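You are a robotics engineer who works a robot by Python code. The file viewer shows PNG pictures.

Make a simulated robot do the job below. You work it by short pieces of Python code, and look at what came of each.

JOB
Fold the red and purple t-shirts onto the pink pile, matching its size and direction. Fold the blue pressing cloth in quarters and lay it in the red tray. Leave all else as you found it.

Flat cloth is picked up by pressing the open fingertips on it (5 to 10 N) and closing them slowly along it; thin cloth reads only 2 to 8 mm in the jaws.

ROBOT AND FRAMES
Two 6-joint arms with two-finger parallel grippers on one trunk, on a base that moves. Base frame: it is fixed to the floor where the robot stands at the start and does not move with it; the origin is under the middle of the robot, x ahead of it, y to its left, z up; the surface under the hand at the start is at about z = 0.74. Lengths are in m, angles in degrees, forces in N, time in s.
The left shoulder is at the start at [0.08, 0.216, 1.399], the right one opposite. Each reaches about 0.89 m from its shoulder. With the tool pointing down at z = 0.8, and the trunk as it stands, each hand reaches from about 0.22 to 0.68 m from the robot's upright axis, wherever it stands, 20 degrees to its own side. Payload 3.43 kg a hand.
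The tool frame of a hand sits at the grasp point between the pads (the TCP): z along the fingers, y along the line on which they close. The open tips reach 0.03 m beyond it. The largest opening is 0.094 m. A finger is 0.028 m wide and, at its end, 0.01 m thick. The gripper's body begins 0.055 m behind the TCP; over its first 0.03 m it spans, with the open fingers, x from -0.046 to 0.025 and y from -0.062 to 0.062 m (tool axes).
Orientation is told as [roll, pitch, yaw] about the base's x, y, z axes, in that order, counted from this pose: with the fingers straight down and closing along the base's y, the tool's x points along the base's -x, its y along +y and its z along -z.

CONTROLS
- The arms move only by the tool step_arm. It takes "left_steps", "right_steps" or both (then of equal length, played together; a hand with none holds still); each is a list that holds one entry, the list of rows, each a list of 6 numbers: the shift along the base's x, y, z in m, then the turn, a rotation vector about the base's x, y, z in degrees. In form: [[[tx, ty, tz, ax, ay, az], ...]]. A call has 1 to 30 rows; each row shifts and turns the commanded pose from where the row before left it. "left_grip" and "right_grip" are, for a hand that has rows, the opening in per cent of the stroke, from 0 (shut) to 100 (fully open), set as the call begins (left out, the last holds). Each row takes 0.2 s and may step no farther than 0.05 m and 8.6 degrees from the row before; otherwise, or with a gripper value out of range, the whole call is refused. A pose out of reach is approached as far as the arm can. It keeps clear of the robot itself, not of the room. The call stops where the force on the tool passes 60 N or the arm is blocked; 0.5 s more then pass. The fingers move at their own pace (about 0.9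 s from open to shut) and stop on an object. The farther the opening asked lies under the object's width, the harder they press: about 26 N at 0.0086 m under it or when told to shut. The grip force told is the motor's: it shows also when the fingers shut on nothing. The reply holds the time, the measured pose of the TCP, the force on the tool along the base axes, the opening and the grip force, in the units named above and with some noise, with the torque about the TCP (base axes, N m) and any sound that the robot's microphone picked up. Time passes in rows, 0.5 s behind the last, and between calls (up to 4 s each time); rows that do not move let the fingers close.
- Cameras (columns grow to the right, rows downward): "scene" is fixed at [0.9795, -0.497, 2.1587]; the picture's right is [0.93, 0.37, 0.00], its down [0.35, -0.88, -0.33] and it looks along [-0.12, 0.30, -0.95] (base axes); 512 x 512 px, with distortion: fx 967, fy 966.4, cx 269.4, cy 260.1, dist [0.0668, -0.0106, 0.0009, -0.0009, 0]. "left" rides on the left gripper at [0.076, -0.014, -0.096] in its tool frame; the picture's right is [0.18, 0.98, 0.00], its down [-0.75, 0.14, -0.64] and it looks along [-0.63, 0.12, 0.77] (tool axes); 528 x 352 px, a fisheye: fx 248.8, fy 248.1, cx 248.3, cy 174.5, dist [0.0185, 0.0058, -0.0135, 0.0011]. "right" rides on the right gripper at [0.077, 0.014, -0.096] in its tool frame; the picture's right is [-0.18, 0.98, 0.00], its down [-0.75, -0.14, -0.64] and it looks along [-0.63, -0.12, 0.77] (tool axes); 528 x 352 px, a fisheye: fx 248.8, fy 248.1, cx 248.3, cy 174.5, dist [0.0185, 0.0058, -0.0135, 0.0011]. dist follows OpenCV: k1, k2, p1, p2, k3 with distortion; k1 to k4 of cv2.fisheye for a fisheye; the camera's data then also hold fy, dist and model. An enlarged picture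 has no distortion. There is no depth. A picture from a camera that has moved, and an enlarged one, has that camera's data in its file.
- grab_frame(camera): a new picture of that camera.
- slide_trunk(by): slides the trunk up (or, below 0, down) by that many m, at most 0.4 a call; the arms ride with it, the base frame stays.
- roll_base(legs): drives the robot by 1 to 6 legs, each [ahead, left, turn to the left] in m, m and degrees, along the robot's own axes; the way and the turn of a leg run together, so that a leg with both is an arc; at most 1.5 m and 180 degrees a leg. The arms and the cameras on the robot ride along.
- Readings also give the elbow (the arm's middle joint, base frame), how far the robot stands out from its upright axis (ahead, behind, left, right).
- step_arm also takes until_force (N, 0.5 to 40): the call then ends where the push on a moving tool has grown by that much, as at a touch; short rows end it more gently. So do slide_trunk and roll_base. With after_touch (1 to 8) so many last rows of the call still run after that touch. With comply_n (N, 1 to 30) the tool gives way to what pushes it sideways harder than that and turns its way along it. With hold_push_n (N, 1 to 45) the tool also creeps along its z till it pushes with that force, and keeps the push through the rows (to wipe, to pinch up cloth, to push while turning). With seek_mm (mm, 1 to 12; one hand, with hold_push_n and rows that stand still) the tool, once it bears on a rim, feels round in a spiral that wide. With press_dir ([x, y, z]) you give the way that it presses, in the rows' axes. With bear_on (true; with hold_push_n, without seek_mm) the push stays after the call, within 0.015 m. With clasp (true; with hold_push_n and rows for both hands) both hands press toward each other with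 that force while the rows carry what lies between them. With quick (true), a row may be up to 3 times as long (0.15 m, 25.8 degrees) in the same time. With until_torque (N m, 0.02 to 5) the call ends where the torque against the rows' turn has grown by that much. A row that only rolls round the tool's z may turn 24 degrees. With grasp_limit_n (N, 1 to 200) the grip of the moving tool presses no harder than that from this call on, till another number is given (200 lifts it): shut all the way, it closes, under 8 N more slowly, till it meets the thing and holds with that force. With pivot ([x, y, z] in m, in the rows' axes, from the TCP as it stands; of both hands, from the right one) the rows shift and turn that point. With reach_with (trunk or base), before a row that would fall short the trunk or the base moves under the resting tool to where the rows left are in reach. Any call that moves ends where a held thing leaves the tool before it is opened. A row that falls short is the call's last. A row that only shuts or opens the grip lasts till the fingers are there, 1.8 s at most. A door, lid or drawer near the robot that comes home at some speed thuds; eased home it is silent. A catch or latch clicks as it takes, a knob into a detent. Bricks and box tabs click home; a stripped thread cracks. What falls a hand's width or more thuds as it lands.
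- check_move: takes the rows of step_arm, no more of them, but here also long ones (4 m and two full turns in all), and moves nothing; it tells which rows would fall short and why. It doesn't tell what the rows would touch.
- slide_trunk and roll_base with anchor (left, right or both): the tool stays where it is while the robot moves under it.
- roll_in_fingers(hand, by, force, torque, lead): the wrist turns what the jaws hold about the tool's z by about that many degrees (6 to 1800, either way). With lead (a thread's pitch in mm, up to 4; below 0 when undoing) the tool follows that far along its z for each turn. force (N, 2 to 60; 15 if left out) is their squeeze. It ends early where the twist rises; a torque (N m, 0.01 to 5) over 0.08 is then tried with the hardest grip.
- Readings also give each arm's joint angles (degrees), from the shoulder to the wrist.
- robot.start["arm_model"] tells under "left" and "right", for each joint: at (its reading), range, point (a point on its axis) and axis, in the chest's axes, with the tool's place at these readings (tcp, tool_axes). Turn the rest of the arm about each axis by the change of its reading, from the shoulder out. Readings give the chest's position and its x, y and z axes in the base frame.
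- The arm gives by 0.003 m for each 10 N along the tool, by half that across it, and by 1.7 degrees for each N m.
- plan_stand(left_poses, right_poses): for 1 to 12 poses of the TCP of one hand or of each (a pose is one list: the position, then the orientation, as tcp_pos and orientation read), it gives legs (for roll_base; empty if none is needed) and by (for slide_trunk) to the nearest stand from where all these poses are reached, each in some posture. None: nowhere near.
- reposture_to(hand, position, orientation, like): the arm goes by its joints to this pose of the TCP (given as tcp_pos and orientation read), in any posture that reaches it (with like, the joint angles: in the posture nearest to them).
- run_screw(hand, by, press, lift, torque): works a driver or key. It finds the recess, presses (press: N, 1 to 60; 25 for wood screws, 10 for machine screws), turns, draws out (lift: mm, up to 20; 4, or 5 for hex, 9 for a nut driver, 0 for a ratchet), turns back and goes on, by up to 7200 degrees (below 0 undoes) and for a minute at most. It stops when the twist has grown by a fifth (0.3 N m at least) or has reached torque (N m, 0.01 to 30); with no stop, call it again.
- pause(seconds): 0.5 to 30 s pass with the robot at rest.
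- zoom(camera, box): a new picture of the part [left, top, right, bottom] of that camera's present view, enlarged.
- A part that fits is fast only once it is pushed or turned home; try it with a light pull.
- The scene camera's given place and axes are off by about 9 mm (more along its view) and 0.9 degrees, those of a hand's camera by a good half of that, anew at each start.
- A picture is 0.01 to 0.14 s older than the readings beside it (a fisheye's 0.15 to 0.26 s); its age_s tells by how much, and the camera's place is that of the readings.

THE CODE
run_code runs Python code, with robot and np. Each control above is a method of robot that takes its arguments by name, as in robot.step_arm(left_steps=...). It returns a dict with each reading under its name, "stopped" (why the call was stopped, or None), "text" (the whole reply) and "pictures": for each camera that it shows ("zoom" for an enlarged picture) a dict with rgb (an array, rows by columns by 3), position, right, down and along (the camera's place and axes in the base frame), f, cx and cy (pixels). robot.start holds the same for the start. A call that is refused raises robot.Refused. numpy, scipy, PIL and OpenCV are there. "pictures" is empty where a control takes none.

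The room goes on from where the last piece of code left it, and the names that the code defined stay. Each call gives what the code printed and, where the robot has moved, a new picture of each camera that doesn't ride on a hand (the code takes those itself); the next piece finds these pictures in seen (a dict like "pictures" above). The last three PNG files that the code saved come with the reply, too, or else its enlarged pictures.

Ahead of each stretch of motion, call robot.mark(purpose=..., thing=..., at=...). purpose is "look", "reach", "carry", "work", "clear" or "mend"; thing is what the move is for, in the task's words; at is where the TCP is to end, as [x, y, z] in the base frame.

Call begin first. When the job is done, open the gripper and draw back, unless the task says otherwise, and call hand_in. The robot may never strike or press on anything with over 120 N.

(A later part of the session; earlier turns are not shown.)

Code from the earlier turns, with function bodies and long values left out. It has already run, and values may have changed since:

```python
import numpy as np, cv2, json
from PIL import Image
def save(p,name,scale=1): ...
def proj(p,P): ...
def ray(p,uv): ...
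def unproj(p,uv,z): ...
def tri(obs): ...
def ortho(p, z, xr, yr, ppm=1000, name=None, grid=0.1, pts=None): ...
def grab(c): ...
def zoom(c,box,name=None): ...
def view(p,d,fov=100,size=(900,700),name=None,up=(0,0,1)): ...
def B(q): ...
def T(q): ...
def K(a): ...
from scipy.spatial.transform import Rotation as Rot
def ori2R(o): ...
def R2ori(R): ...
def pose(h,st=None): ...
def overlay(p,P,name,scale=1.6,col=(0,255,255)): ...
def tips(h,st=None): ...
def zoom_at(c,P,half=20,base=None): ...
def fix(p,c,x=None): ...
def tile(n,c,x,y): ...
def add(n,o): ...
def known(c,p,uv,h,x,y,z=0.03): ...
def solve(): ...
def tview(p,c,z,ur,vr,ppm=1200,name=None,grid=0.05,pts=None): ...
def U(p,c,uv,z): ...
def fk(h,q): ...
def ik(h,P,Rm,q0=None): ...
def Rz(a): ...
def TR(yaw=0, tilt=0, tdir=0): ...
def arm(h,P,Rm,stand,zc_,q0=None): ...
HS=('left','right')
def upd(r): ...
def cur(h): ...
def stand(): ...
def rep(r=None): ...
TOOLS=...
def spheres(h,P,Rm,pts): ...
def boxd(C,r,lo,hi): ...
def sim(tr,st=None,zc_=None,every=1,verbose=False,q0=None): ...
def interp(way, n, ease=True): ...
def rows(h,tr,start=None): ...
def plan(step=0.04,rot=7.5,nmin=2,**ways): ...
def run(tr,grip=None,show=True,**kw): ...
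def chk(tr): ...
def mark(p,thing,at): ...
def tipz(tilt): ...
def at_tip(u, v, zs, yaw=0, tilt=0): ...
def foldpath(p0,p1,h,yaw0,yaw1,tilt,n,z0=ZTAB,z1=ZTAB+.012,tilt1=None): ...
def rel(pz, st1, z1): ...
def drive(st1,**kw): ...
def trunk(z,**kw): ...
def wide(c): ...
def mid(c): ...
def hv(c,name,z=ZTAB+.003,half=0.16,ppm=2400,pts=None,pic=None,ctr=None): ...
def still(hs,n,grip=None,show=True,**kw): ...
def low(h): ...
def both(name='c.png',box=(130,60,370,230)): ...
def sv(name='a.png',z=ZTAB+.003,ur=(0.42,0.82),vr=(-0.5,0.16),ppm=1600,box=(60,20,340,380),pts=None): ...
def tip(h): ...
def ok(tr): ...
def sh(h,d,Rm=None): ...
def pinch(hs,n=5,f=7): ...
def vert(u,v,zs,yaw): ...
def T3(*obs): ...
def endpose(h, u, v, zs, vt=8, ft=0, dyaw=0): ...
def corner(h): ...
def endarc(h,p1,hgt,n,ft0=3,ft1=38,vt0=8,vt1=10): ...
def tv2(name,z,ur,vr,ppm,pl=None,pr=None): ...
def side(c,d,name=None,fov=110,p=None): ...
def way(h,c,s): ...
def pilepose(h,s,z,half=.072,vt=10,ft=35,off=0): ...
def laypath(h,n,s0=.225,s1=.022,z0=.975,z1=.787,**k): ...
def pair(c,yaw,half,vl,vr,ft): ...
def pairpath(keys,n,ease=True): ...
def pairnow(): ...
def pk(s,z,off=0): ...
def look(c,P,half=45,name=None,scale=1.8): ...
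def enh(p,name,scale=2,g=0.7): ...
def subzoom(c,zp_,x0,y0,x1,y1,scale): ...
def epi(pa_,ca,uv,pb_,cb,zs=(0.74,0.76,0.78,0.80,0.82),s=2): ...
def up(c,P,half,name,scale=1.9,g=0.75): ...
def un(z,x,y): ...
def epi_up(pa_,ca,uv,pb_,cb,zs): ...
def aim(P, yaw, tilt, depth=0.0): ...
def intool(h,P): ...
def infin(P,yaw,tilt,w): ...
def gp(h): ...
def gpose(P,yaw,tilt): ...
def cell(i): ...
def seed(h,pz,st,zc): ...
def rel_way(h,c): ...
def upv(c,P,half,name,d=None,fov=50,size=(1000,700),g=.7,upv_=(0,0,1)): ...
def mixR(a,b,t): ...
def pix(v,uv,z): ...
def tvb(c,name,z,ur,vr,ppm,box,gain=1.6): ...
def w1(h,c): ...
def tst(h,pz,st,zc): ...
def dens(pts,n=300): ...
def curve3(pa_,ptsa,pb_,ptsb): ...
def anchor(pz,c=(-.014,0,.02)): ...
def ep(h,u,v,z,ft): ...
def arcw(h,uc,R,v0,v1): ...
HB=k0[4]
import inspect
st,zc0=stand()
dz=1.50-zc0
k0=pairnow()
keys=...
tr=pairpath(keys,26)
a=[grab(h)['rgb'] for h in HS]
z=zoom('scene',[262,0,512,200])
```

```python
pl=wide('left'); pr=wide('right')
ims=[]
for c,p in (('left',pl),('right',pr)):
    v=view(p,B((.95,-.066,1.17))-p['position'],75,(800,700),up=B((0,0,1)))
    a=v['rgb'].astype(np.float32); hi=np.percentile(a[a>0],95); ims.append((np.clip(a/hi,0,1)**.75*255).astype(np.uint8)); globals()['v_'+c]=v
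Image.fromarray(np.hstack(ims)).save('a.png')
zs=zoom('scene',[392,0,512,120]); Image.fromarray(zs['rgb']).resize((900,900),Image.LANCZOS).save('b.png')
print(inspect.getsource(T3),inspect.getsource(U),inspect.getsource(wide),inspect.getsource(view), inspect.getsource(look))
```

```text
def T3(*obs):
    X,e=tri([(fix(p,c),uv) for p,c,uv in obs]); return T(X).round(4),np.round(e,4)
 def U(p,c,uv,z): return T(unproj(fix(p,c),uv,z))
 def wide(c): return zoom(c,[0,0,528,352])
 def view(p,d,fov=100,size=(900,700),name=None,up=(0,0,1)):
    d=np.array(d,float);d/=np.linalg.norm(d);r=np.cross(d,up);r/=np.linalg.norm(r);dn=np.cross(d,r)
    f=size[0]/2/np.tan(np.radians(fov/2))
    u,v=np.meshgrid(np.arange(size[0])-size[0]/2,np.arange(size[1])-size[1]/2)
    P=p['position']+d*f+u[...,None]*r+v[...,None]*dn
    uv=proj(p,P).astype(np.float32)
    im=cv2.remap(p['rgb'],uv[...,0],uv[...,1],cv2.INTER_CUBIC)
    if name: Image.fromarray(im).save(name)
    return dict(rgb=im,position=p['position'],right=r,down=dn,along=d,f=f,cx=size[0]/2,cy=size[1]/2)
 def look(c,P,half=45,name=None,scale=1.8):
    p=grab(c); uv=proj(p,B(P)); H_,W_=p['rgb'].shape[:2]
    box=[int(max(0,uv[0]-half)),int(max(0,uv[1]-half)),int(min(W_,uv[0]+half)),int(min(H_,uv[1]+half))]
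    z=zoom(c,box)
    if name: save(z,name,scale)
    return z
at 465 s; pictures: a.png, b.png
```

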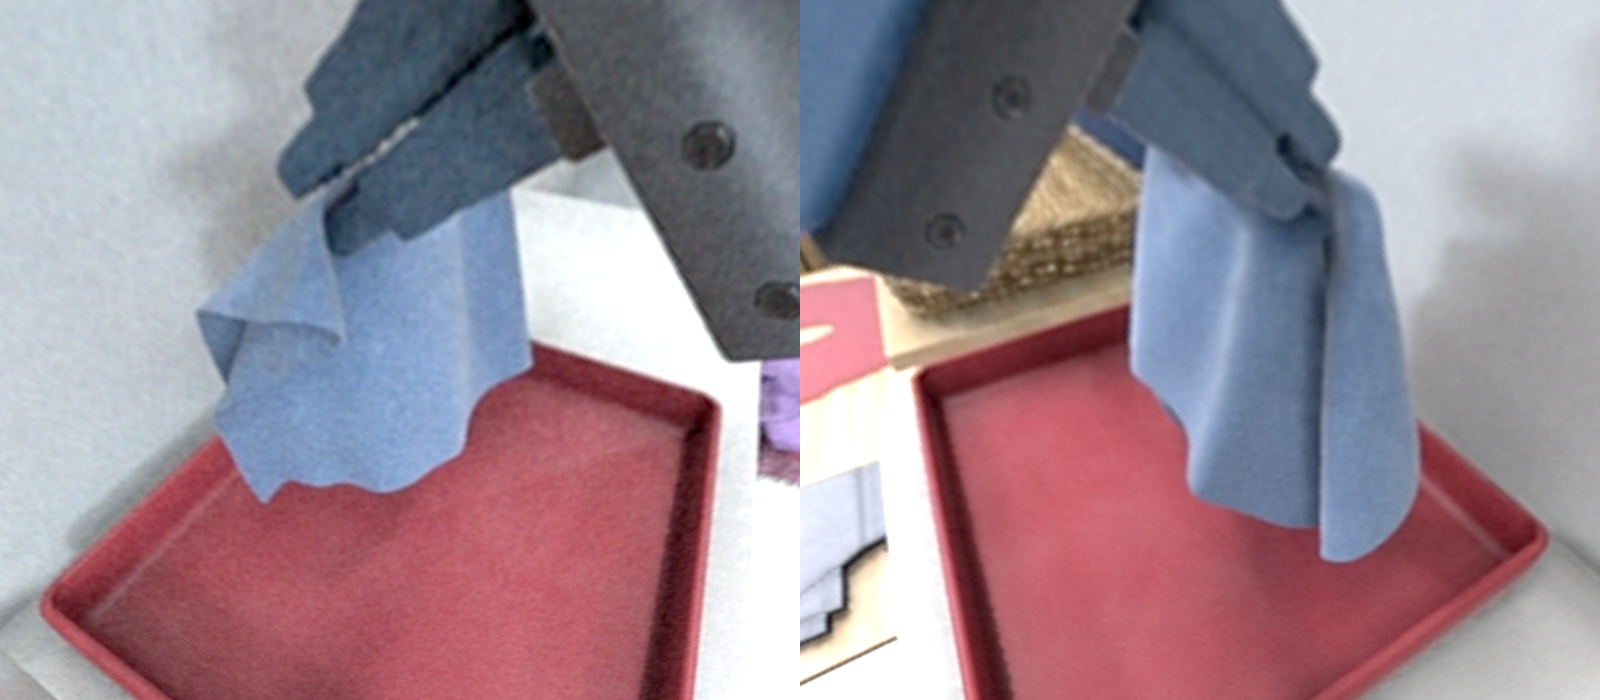

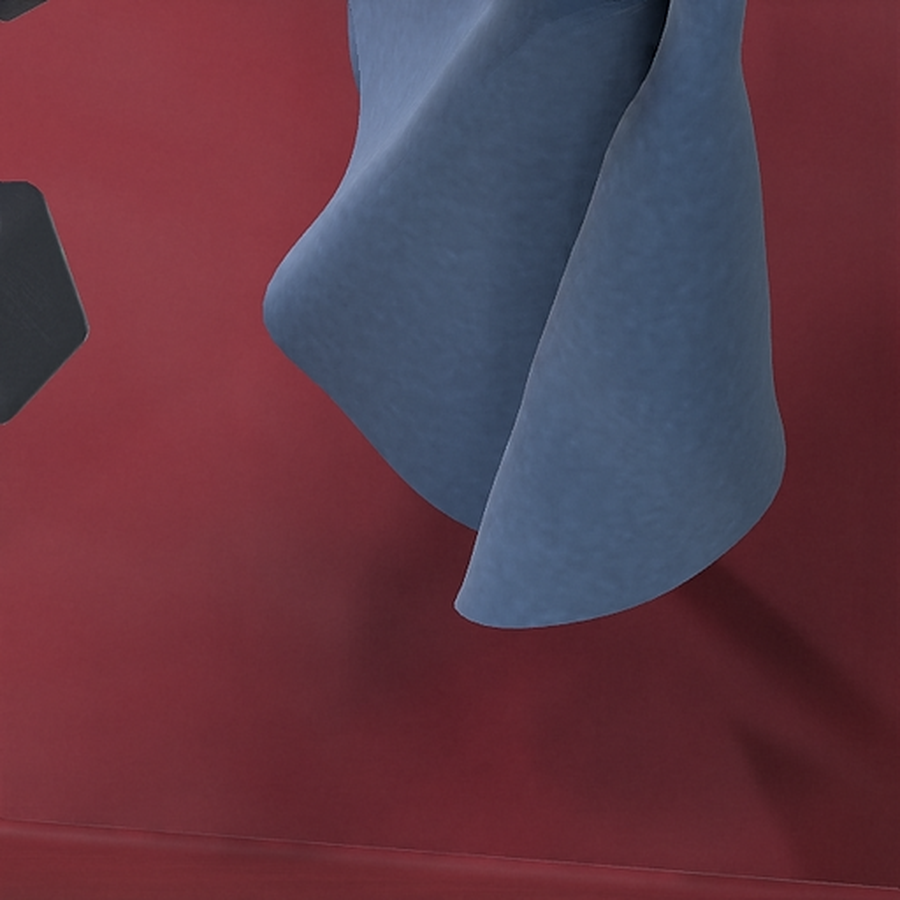

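```python
s=zs['rgb'].shape[0]/900
vl_,vr_=v_left,v_right
def T3b(*o):
    X,e=tri(list(o)); return T(X).round(3),np.round(e,4)
zf=fix(zs,'scene')
def fv(p,c):
    q=fix(p,c); return q
# rebuild the views with the corrected poses: map view pixels to source pixels
def src(v,p,uv):
    d=v['along']*v['f']+(uv[0]-v['cx'])*v['right']+(uv[1]-v['cy'])*v['down']
    return proj(p,v['position']+d/np.linalg.norm(d))
print('far half corner',T3((zs,'scene',(455*s,607*s)),(pr,'right',src(vr_,pr,(523,555)))))
print('far half bulge',T3((zs,'scene',(785*s,455*s)),(pr,'right',src(vr_,pr,(618,480)))))
print('near half bulge',T3((zs,'scene',(265*s,310*s)),(pr,'right',src(vr_,pr,(392,492)))))
print('near bulge L/R',T3((pl,'left',src(vl_,pl,(530,368))),(pr,'right',src(vr_,pr,(392,492)))))
print('near bulge2 L/R',T3((pl,'left',src(vl_,pl,(465,452))),(pr,'right',src(vr_,pr,(335,372)))))
for nm,c,p,v,uv in (('far-left','left',pl,vl_,(42,605)),('near-right','left',pl,vl_,(720,400)),('near-left','right',pr,vr_,(115,368)),('far-right','right',pr,vr_,(748,540))):
    print(nm,U(p,c,src(v,p,uv),1.102).round(3))
for z_ in (1.12,1.14): print('left tip',U(pl,'left',src(vl_,pl,(267,502)),z_).round(3),U(pl,'left',src(vl_,pl,(215,415)),z_+.02).round(3),U(pl,'left',src(vl_,pl,(198,313)),z_+.08).round(3),U(pl,'left',src(vl_,pl,(345,345)),z_+.09).round(3))
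```

```text
far half corner (array([ 0.9456, -0.1613,  1.1339]), array([0.0005, 0.0005]))
far half bulge (array([ 0.9877, -0.1552,  1.1585]), array([0.0088, 0.0088]))
near half bulge (array([ 0.9115, -0.1241,  1.1523]), array([0.0009, 0.0009]))
near bulge L/R (array([ 0.9125, -0.1186,  1.1417]), array([0.0021, 0.0021]))
near bulge2 L/R (array([ 0.9184, -0.0487,  1.1469]), array([0.0028, 0.0028]))
far-left [1.045 0.071 1.102]
near-right [ 0.815 -0.191  1.102]
near-left [0.82  0.073 1.102]
far-right [ 1.051 -0.191  1.102]
left tip [ 0.987 -0.002  1.12 ] [ 1.027 -0.018  1.14 ] [ 1.017 -0.018  1.2  ] [ 0.95  -0.018  1.21 ]
left tip [0.975 0.007 1.14 ] [ 1.008 -0.005  1.16 ] [0.991 0.001 1.22 ] [0.934 0.002 1.23 ]
at 465 s; pictures: none, as the robot has not moved
```

```python
V0=-0.051
keys=[pairnow()+[17,17,50],[.985,V0-.004,1.243,0,HB,17,17,52],[1.003,V0,1.212,0,HB,17,17,54]]
tr1=pairpath(keys,5)
keys2=[keys[-1],[.985,V0,1.196,0,HB,17,17,52],[.955,V0,1.183,0,HB,17,17,48],[.925,V0,1.163,0,HB,17,17,43]]
tr2=pairpath(keys2,6)
tr={h:tr1[h]+tr2[h] for h in HS}
mark('carry','blue pressing cloth',pair((.87,V0,1.088),0,HB,17,17,28)['left'][0])
if ok(tr): run(tr)
def two(P,name='a.png',fov=75):
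    global pl,pr,v_left,v_right
    pl=wide('left'); pr=wide('right'); ims=[]
    for c,p in (('left',pl),('right',pr)):
        v=view(p,B(P)-p['position'],fov,(800,700),up=B((0,0,1)))
        a=v['rgb'].astype(np.float32); hi=np.percentile(a[a>0],95); ims.append((np.clip(a/hi,0,1)**.75*255).astype(np.uint8)); globals()['v_'+c]=v
    Image.fromarray(np.hstack(ims)).save(name)
two((.95,V0,1.11))
zs=zoom('scene',[332,0,512,140]); Image.fromarray(zs['rgb']).resize((1024,796),Image.LANCZOS).save('b.png')
```

```text
11 rows 0.018 2.5 {'err': 0.0, 'shelf': 0.057, 'table': 0.406, 'arms': 0.036, 'lim': 35.126} every row is in reach
left [0.9011 0.0037 1.1877] dir [ 0.65 -0.29 -0.7 ] y [ 0.73 -0.    0.68] w 0.0061 gf 16.8 F [ 0.8 -1.9 -0.9]
right [ 0.9012 -0.1055  1.1872] dir [ 0.66  0.29 -0.7 ] y [-0.73 -0.   -0.69] w 0.0038 gf 7.3 F [-1.5  2.1  1.2]
stand [ 0.165 -0.165 -8.1  ] 1.5 t 468.9
at 472 s; pictures: scene, a.png, b.png
```

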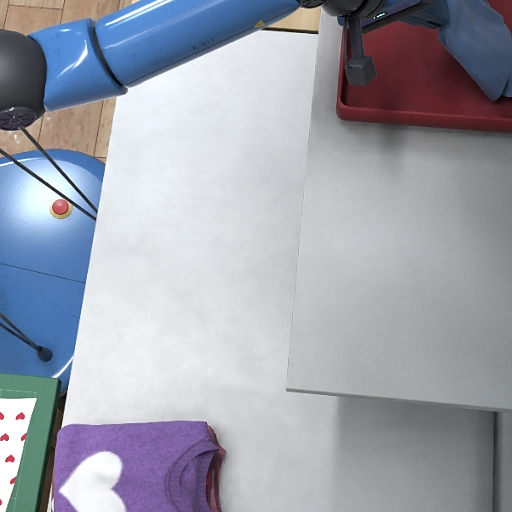

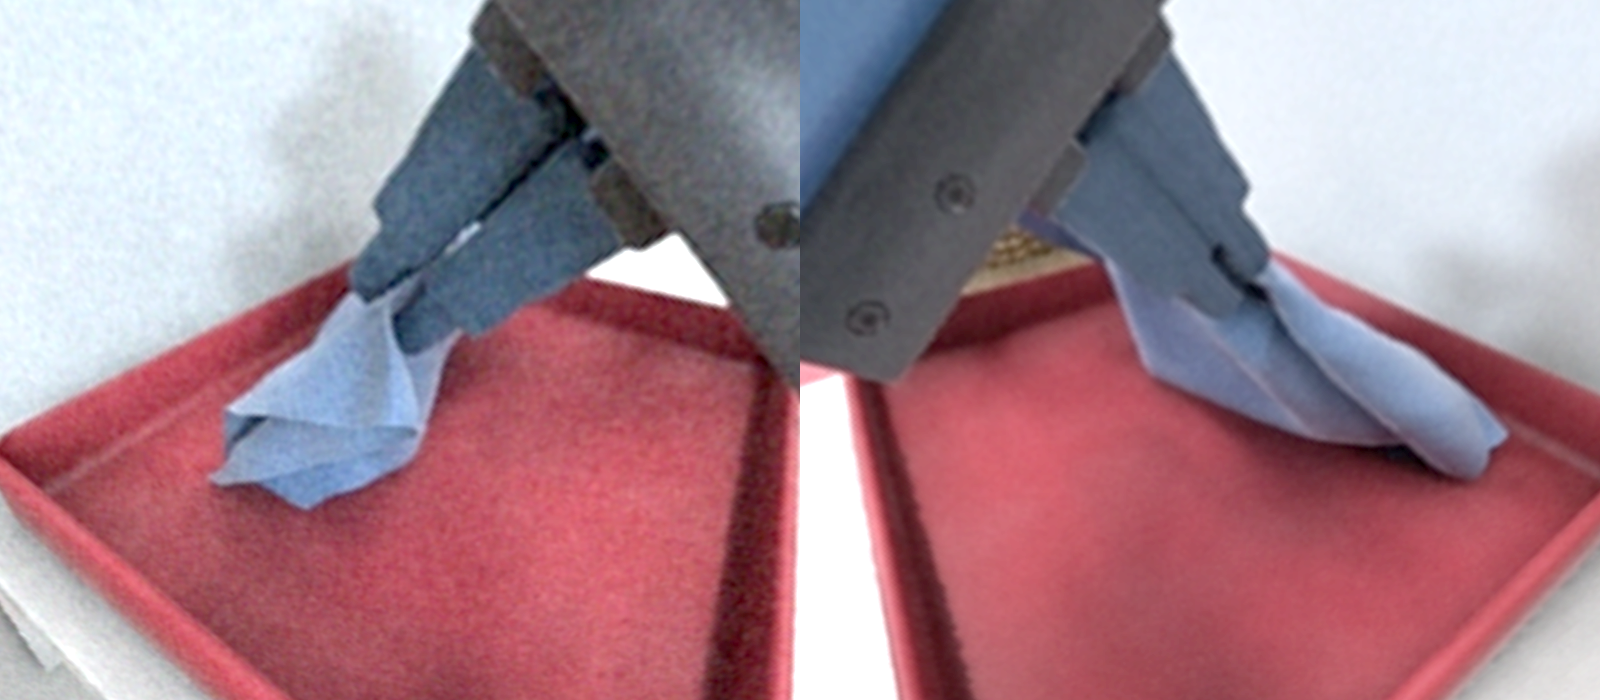

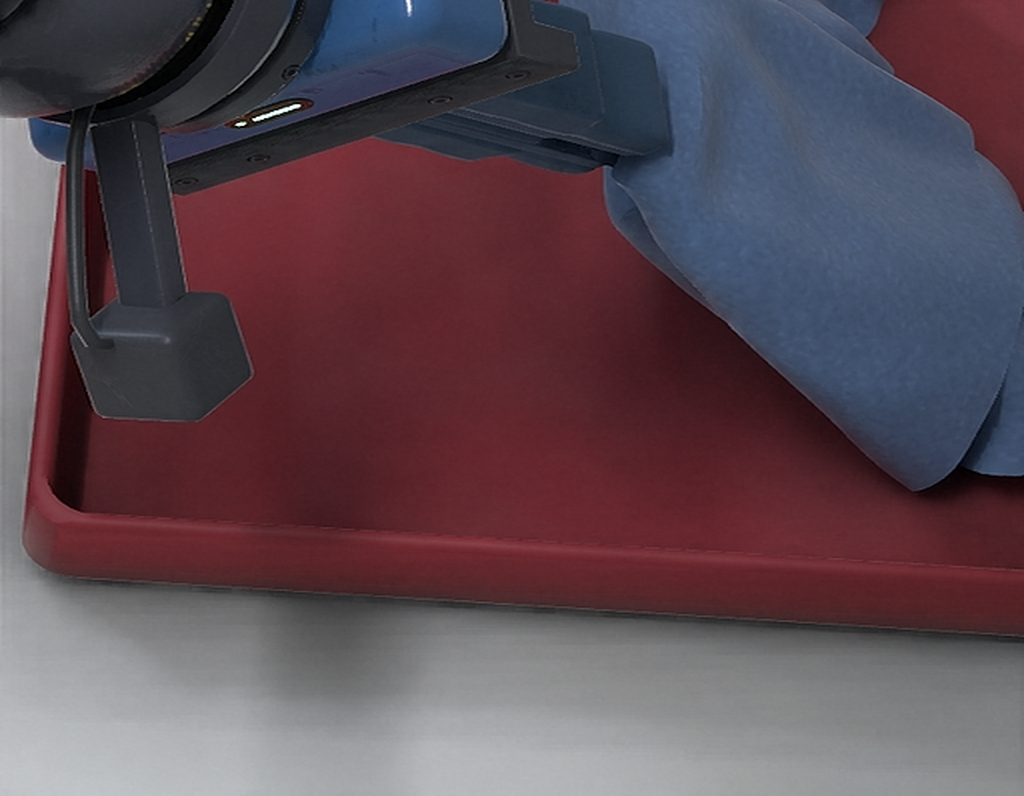

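```python
keys=[pairnow()+[17,17,43],[.893,V0,1.138,0,HB,17,17,36],[.873,V0,1.11,0,HB,17,17,28],[.868,V0,1.091,0,HB,17,17,24]]
tr=pairpath(keys,8)
TOOLS0=list(TOOLS)
TOOLS[:]=[((c[0],np.sign(c[1])*.018,c[2]),r) if i<6 else (c,r) for i,(c,r) in enumerate(TOOLS0)]
print(sim(tr,verbose=True,every=7))
def rimclear(tr):
    m=9
    for h in tr:
        for P,Rm in tr[h]:
            C=np.array([P+Rm@np.array(c) for c,r in TOOLS]); r=np.array([r for c,r in TOOLS])
            for lo,hi in (((.815,-.191,1.068),(.823,.073,1.102)),((.815,-.191,1.068),(1.05,-.183,1.102)),((.815,.065,1.068),(1.05,.073,1.102))):
                m=min(m,boxd(C,r,lo,hi))
    return round(float(m),4)
print(rimclear(tr))
```

```text
0 l q[ 11  28  94  19 -81 -96] e0.000 sh0.077 tb0.404 r q[-30  45  63   2 -63 -75] e0.000 sh0.077 tb0.441 arms 0.035
7 l q[ 11  27  88  18 -92 -92] e0.000 sh0.016 tb0.403 r q[-30  46  55   8 -73 -72] e0.000 sh0.016 tb0.403 arms 0.036
{'err': 0.0, 'shelf': 0.016, 'table': 0.403, 'arms': 0.035, 'lim': 22.553}
0.0051
at 472 s; pictures: none, as the robot has not moved
```

```python
if ok(tr): run(tr)
two((.92,V0,1.08))
zs=zoom('scene',[332,0,512,140]); Image.fromarray(zs['rgb']).resize((1024,796),Image.LANCZOS).save('b.png')
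```

```text
8 rows 0.013 3.5 {'err': 0.0, 'shelf': 0.016, 'table': 0.4, 'arms': 0.035, 'lim': 22.553} every row is in reach
left [0.8557 0.0033 1.1208] dir [ 0.39 -0.29 -0.87] y [0.91 0.   0.41] w 0.0061 gf 17.1 F [ 0.4 -0.4 -0.5]
right [ 0.8558 -0.1062  1.121 ] dir [ 0.39  0.3  -0.87] y [-0.91  0.   -0.4 ] w 0.0038 gf 7.6 F [-1.8  1.1 -0.1]
stand [ 0.165 -0.165 -8.1  ] 1.5 t 479.1
at 482 s; pictures: scene, a.png, b.png
```

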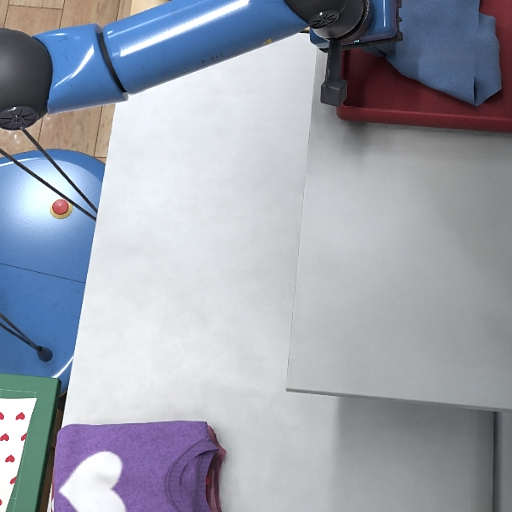

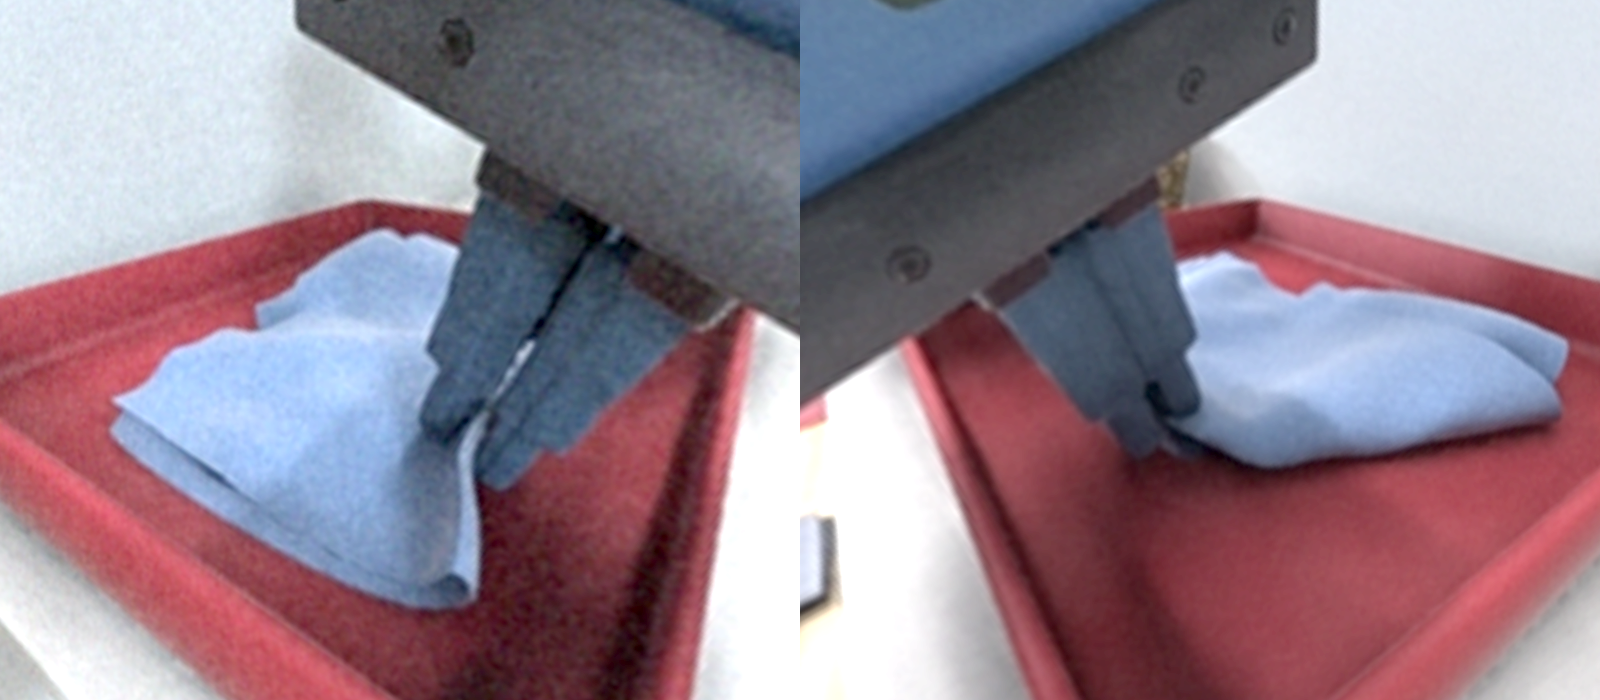

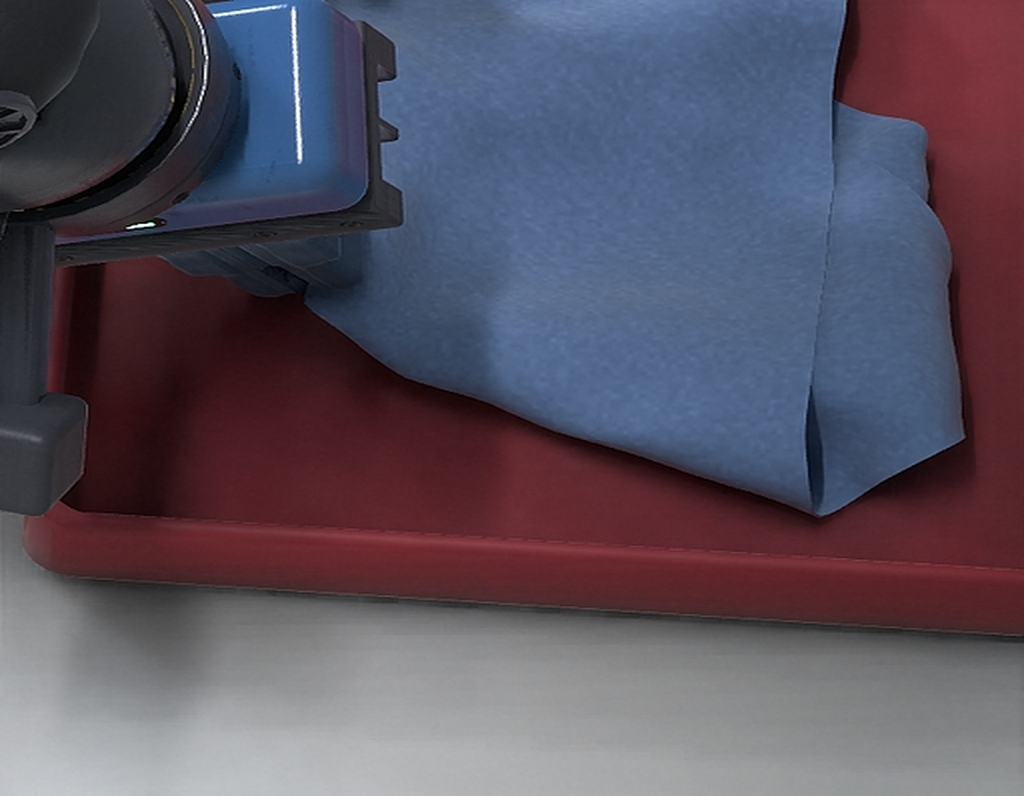

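```python
tv2('a.png',1.082,(0.80,1.07),(-0.21,0.09),2600,pl,pr)
tview(zs,'scene',1.082,(0.80,1.07),(-0.21,0.09),2600,'b.png',0.05)
```

```text
at 482 s; pictures: a.png, b.png
```

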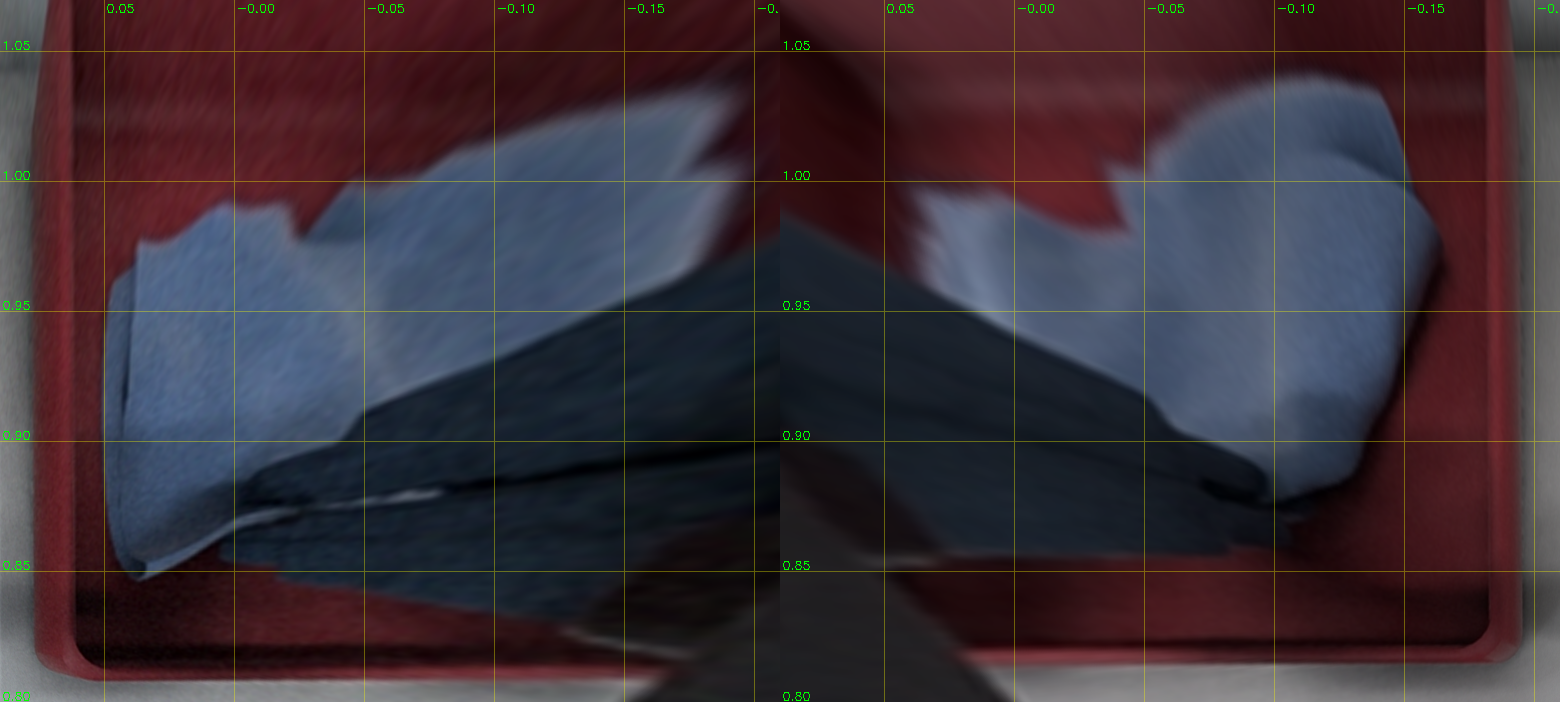

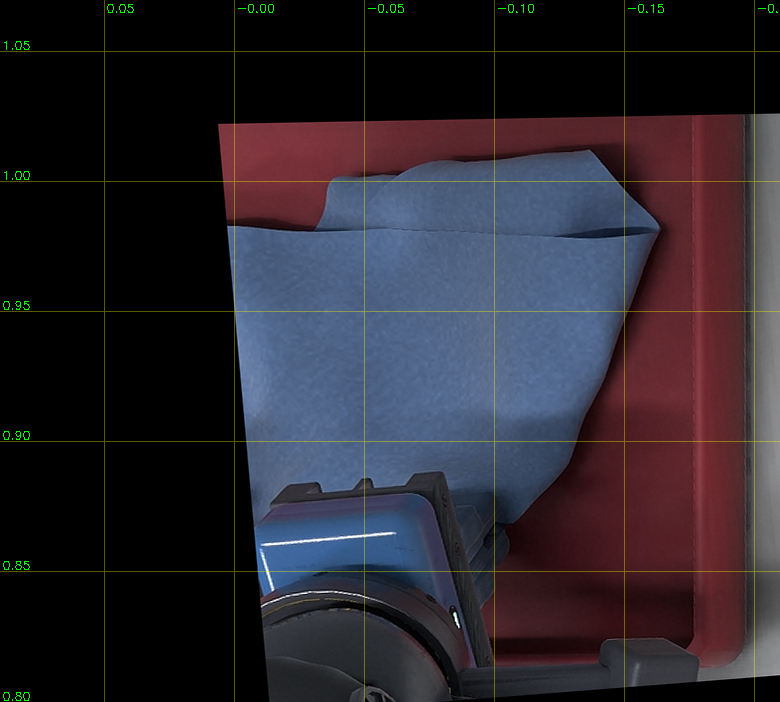

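```python
v=upv('left',(.915,.025,1.082),50,'a.png',fov=42,size=(1200,800),g=.8)
v=upv('right',(.96,-.13,1.082),45,'b.png',fov=36,size=(1200,800),g=.8)
z3=zoom('scene',[420,0,512,115]); a=z3['rgb'].astype(np.float32); a=(np.clip(a/np.percentile(a,97),0,1)**1.0*255).astype(np.uint8); Image.fromarray(a).resize((a.shape[1]*2,a.shape[0]*2),Image.LANCZOS).save('c.png')
```

```text
at 491 s; pictures: a.png, b.png, c.png
```

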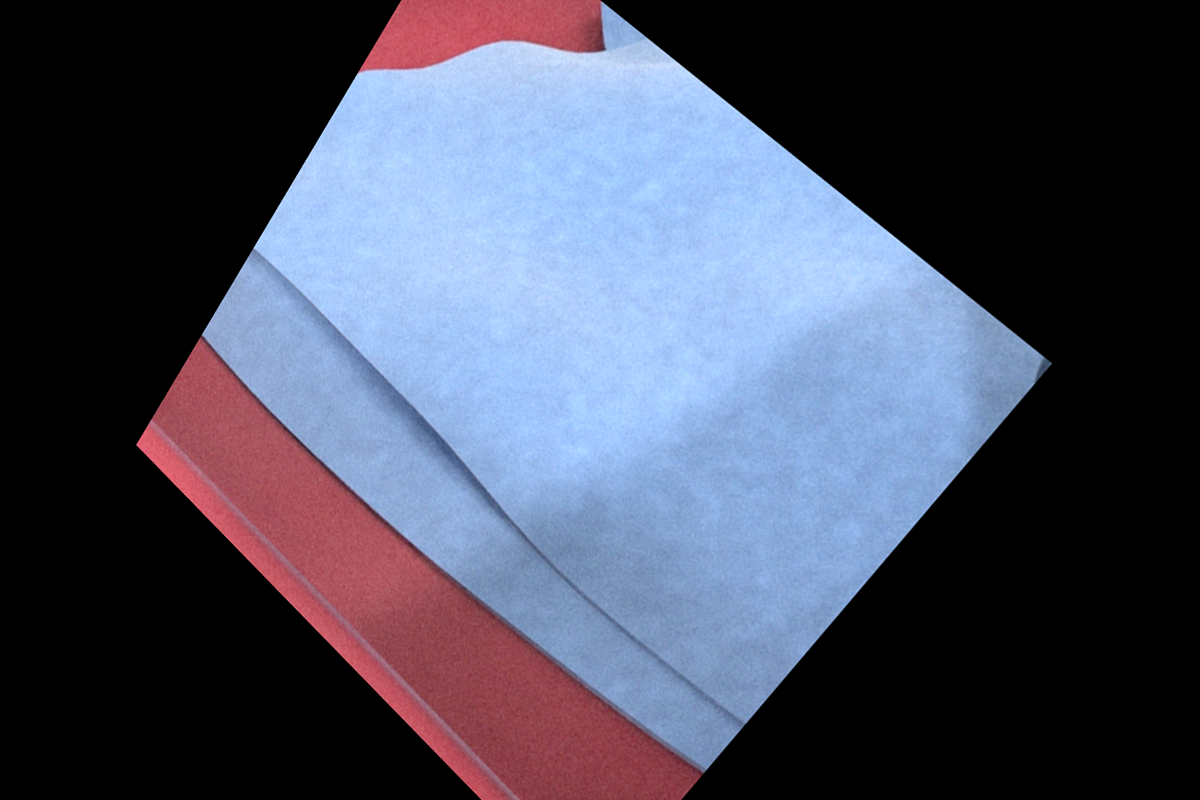

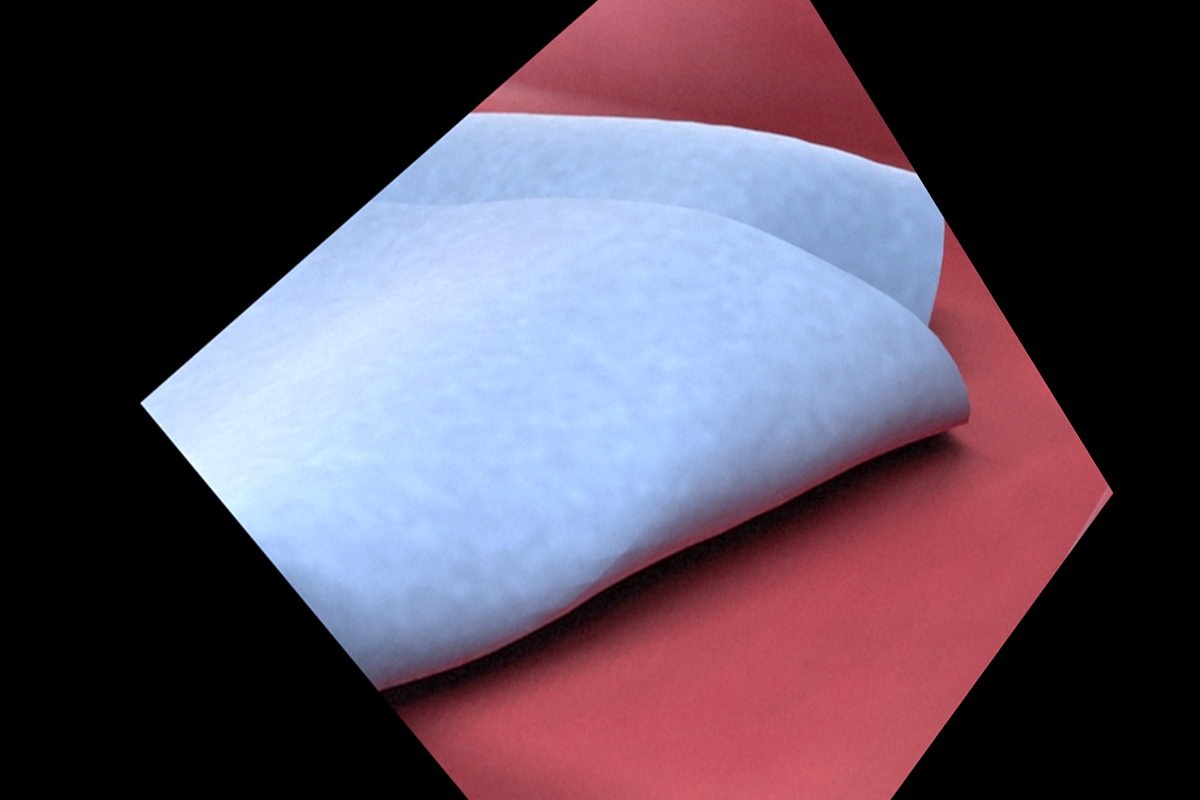

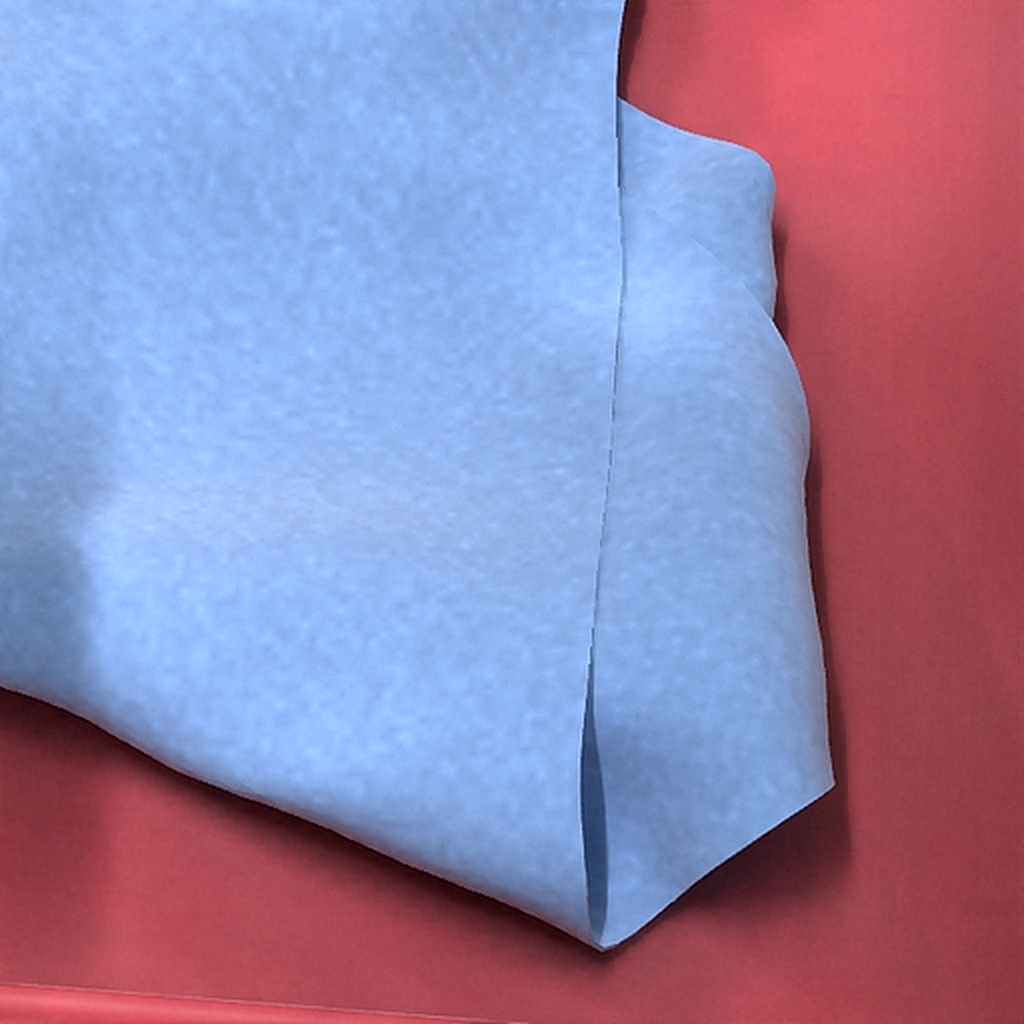

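```python
import linecache
keys=[pairnow()+[17,17,24],[.885,V0,1.15,0,HB,17,17,35],[.87,V0-.005,1.235,0,HB,17,17,48],[.79,V0-.03,1.275,0,HB,17,17,55],[.715,-.12,1.21,0,HB,17,17,52],[.695,-.155,1.11,0,HB,17,17,45],[.705,-.17,1.04,0,HB,17,17,40]]
tr=pairpath(keys,20)
print(sim(tr,every=2,verbose=True),rimclear(tr))
TOOLS[:]=[((c[0],np.sign(c[1])*.022,c[2]),r) if i<6 else (c,r) for i,(c,r) in enumerate(TOOLS0)]
if ok(tr):
    mark('mend','blue pressing cloth',tr['left'][-1][0]); run(tr)
    two((.70,-.17,.93),fov=80)
    save(zoom('scene',[130,20,370,260]),'b.png',1.6)
```

```text
0 l q[ 11  27  90  18 -91 -92] e0.000 sh0.030 tb0.404 r q[-30  45  58   7 -73 -72] e0.000 sh0.030 tb0.413 arms 0.035
2 l q[ 11  27  96  19 -90 -93] e0.000 sh0.065 tb0.401 r q[-30  43  66   4 -72 -73] e0.000 sh0.065 tb0.440 arms 0.036
4 l q[ 11  25 106  19 -89 -93] e0.000 sh0.116 tb0.396 r q[-32  40  79   1 -74 -73] e0.000 sh0.116 tb0.455 arms 0.036
6 l q[ 11  23 116  19 -89 -92] e0.000 sh0.160 tb0.388 r q[-33  36  91  -2 -75 -74] e0.000 sh0.160 tb0.439 arms 0.036
8 l q[  8  15 131  17 -92 -89] e0.000 sh0.186 tb0.372 r q[-34  28 110  -5 -81 -74] e0.000 sh0.186 tb0.410 arms 0.036
10 l q[  3   6 139  13 -91 -87] e0.000 sh0.174 tb0.367 r q[-35  19 120  -5 -84 -74] e0.000 sh0.174 tb0.391 arms 0.036
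12 l q[ -2  -3 140   9 -84 -84] e0.000 sh0.146 tb0.379 r q[-33  10 124  -3 -80 -74] e0.000 sh0.146 tb0.372 arms 0.036
14 l q[ -7  -8 135   6 -78 -81] e0.000 sh0.118 tb0.391 r q[-30   4 122   0 -76 -75] e0.000 sh0.118 tb0.359 arms 0.036
16 l q[ -9  -9 128   5 -73 -79] e0.000 sh0.086 tb0.372 r q[-28   2 117   3 -72 -77] e0.000 sh0.086 tb0.355 arms 0.036
18 l q[-10  -8 121   5 -70 -78] e0.000 sh0.066 tb0.338 r q[-26   2 111   5 -69 -79] e0.000 sh0.066 tb0.338 arms 0.036
19 l q[-10  -8 119   5 -68 -78] e0.000 sh0.061 tb0.326 r q[-25   2 108   6 -68 -79] e0.000 sh0.061 tb0.326 arms 0.036
{'err': 0.0, 'shelf': 0.03, 'table': 0.326, 'arms': 0.035, 'lim': 7.234} 0.0142
20 rows 0.037 4.4 {'err': 0.0, 'shelf': 0.028, 'table': 0.326, 'arms': 0.035, 'lim': 6.372} every row is in reach
left [ 0.6831 -0.1149  1.0648] dir [ 0.62 -0.3  -0.73] y [0.76 0.   0.64] w 0.0061 gf 17.6 F [ 0.  -0.3 -1.2]
right [ 0.6832 -0.2246  1.0643] dir [ 0.62  0.29 -0.73] y [-0.77  0.   -0.64] w 0.0038 gf 7.4 F [-0.9  2.3  1.2]
stand [ 0.165 -0.165 -8.1  ] 1.5 t 500.0
at 503 s; pictures: scene, a.png, b.png
```

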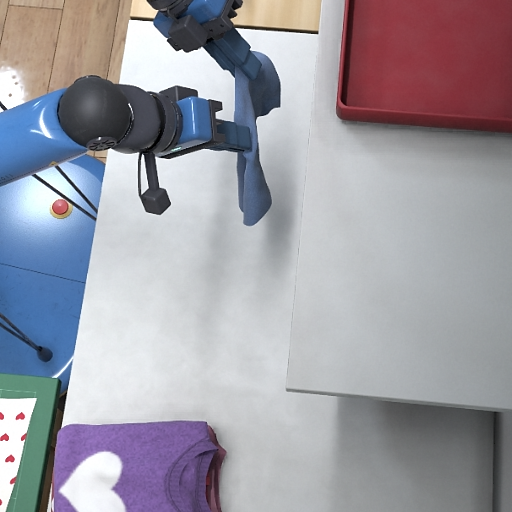

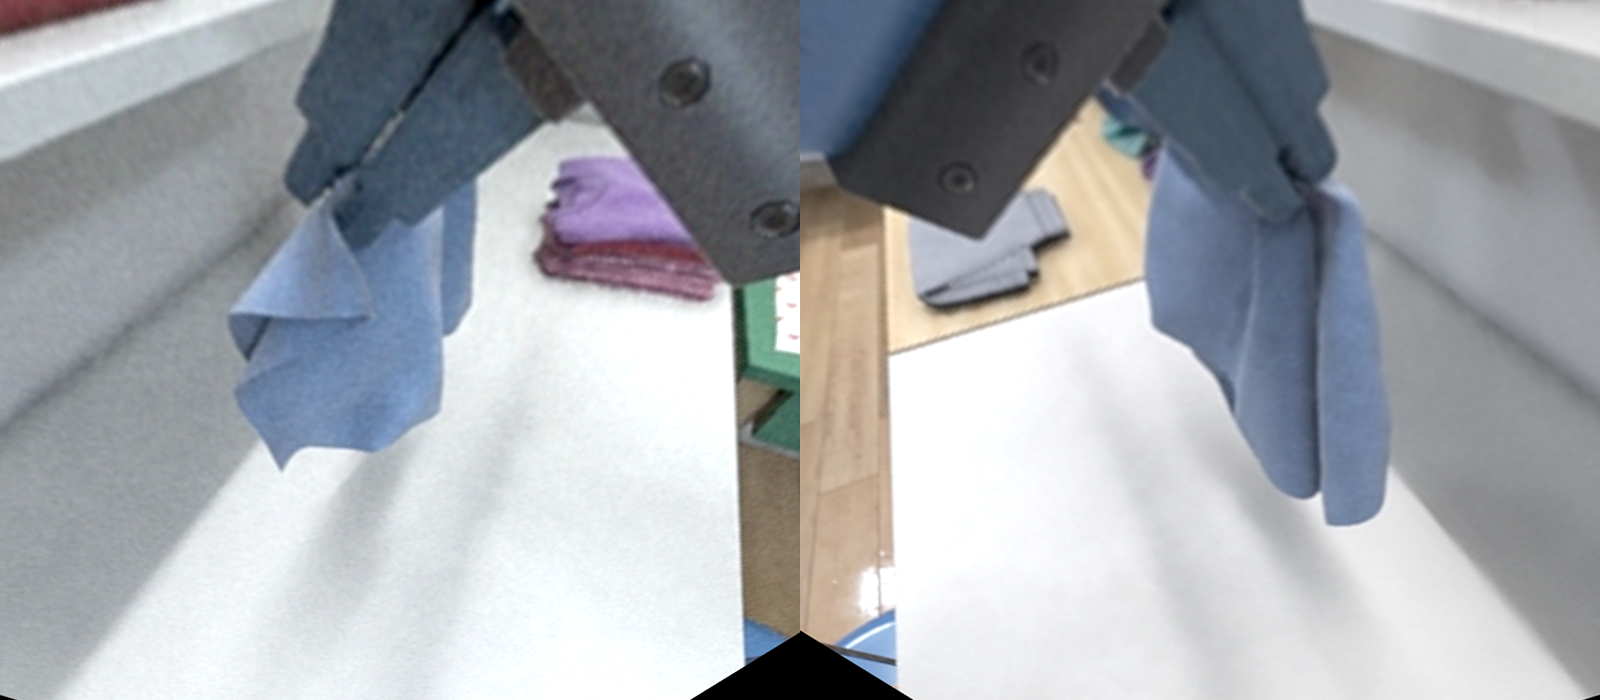

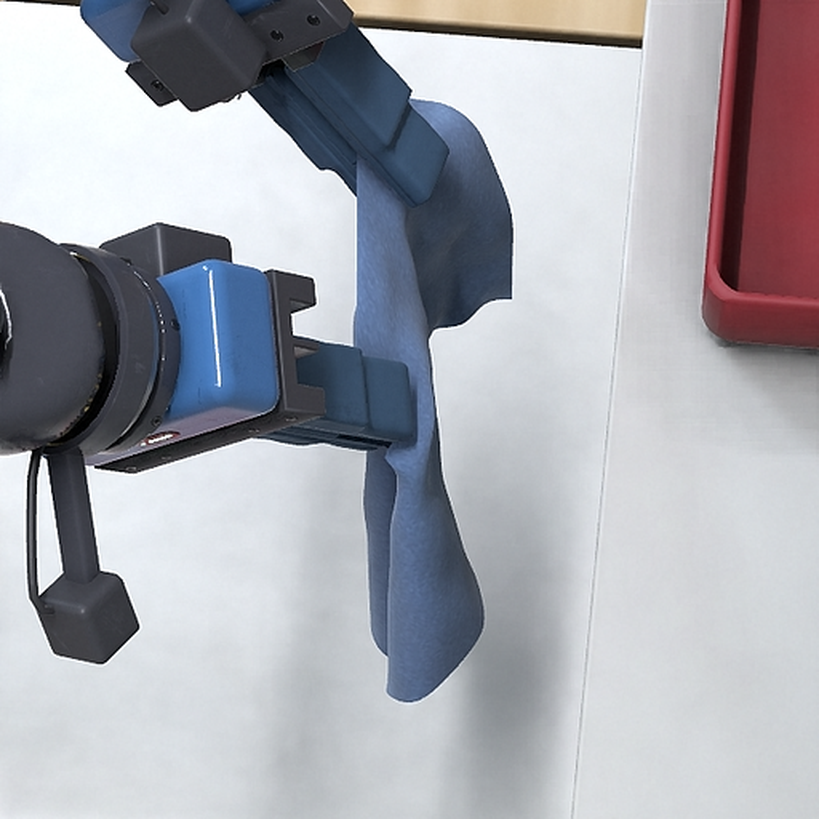

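```python
mark('mend','blue pressing cloth',pair((.525,-.15,.762),0,HB,17,17,12)['left'][0])
trunk(1.42)
keys=[pairnow()+[17,17,40],[.715,-.17,.925,0,HB,17,17,38],[.675,-.165,.885,0,HB,17,17,32],[.60,-.158,.825,0,HB,17,17,22],[.525,-.15,.765,0,HB,17,17,12]]
tr=pairpath(keys,15)
if ok(tr):
    run(tr)
    sv('a.png',ur=(.46,.78),vr=(-.36,.0),ppm=2400,box=(70,50,330,370))
    two((.62,-.17,.745),'b.png',fov=80)
```

```text
left [ 0.6836 -0.1148  0.9855] dir [ 0.62 -0.3  -0.73] y [0.76 0.   0.64] w 0.0061 gf 17.3 F [-0.1 -0.9 -0.6]
right [ 0.6834 -0.2242  0.9847] dir [ 0.62  0.29 -0.73] y [-0.77  0.   -0.64] w 0.0038 gf 7.3 F [0.1 1.9 2. ]
stand [ 0.165 -0.165 -8.1  ] 1.42 t 504.8
15 rows 0.023 2.5 {'err': 0.0, 'shelf': 0.073, 'table': 0.093, 'arms': 0.036, 'lim': 30.932} every row is in reach
left [ 0.5166 -0.0944  0.7964] dir [ 0.2  -0.29 -0.94] y [0.98 0.   0.2 ] w 0.0061 gf 17.3 F [ 0.4 -2.6 -2.2]
right [ 0.5179 -0.2048  0.797 ] dir [ 0.2   0.3  -0.93] y [-0.98 -0.   -0.21] w 0.0036 gf 7.2 F [0.6 0.7 0.5]
stand [ 0.165 -0.165 -8.1  ] 1.42 t 509.4
at 512 s; pictures: scene, a.png, b.png
```

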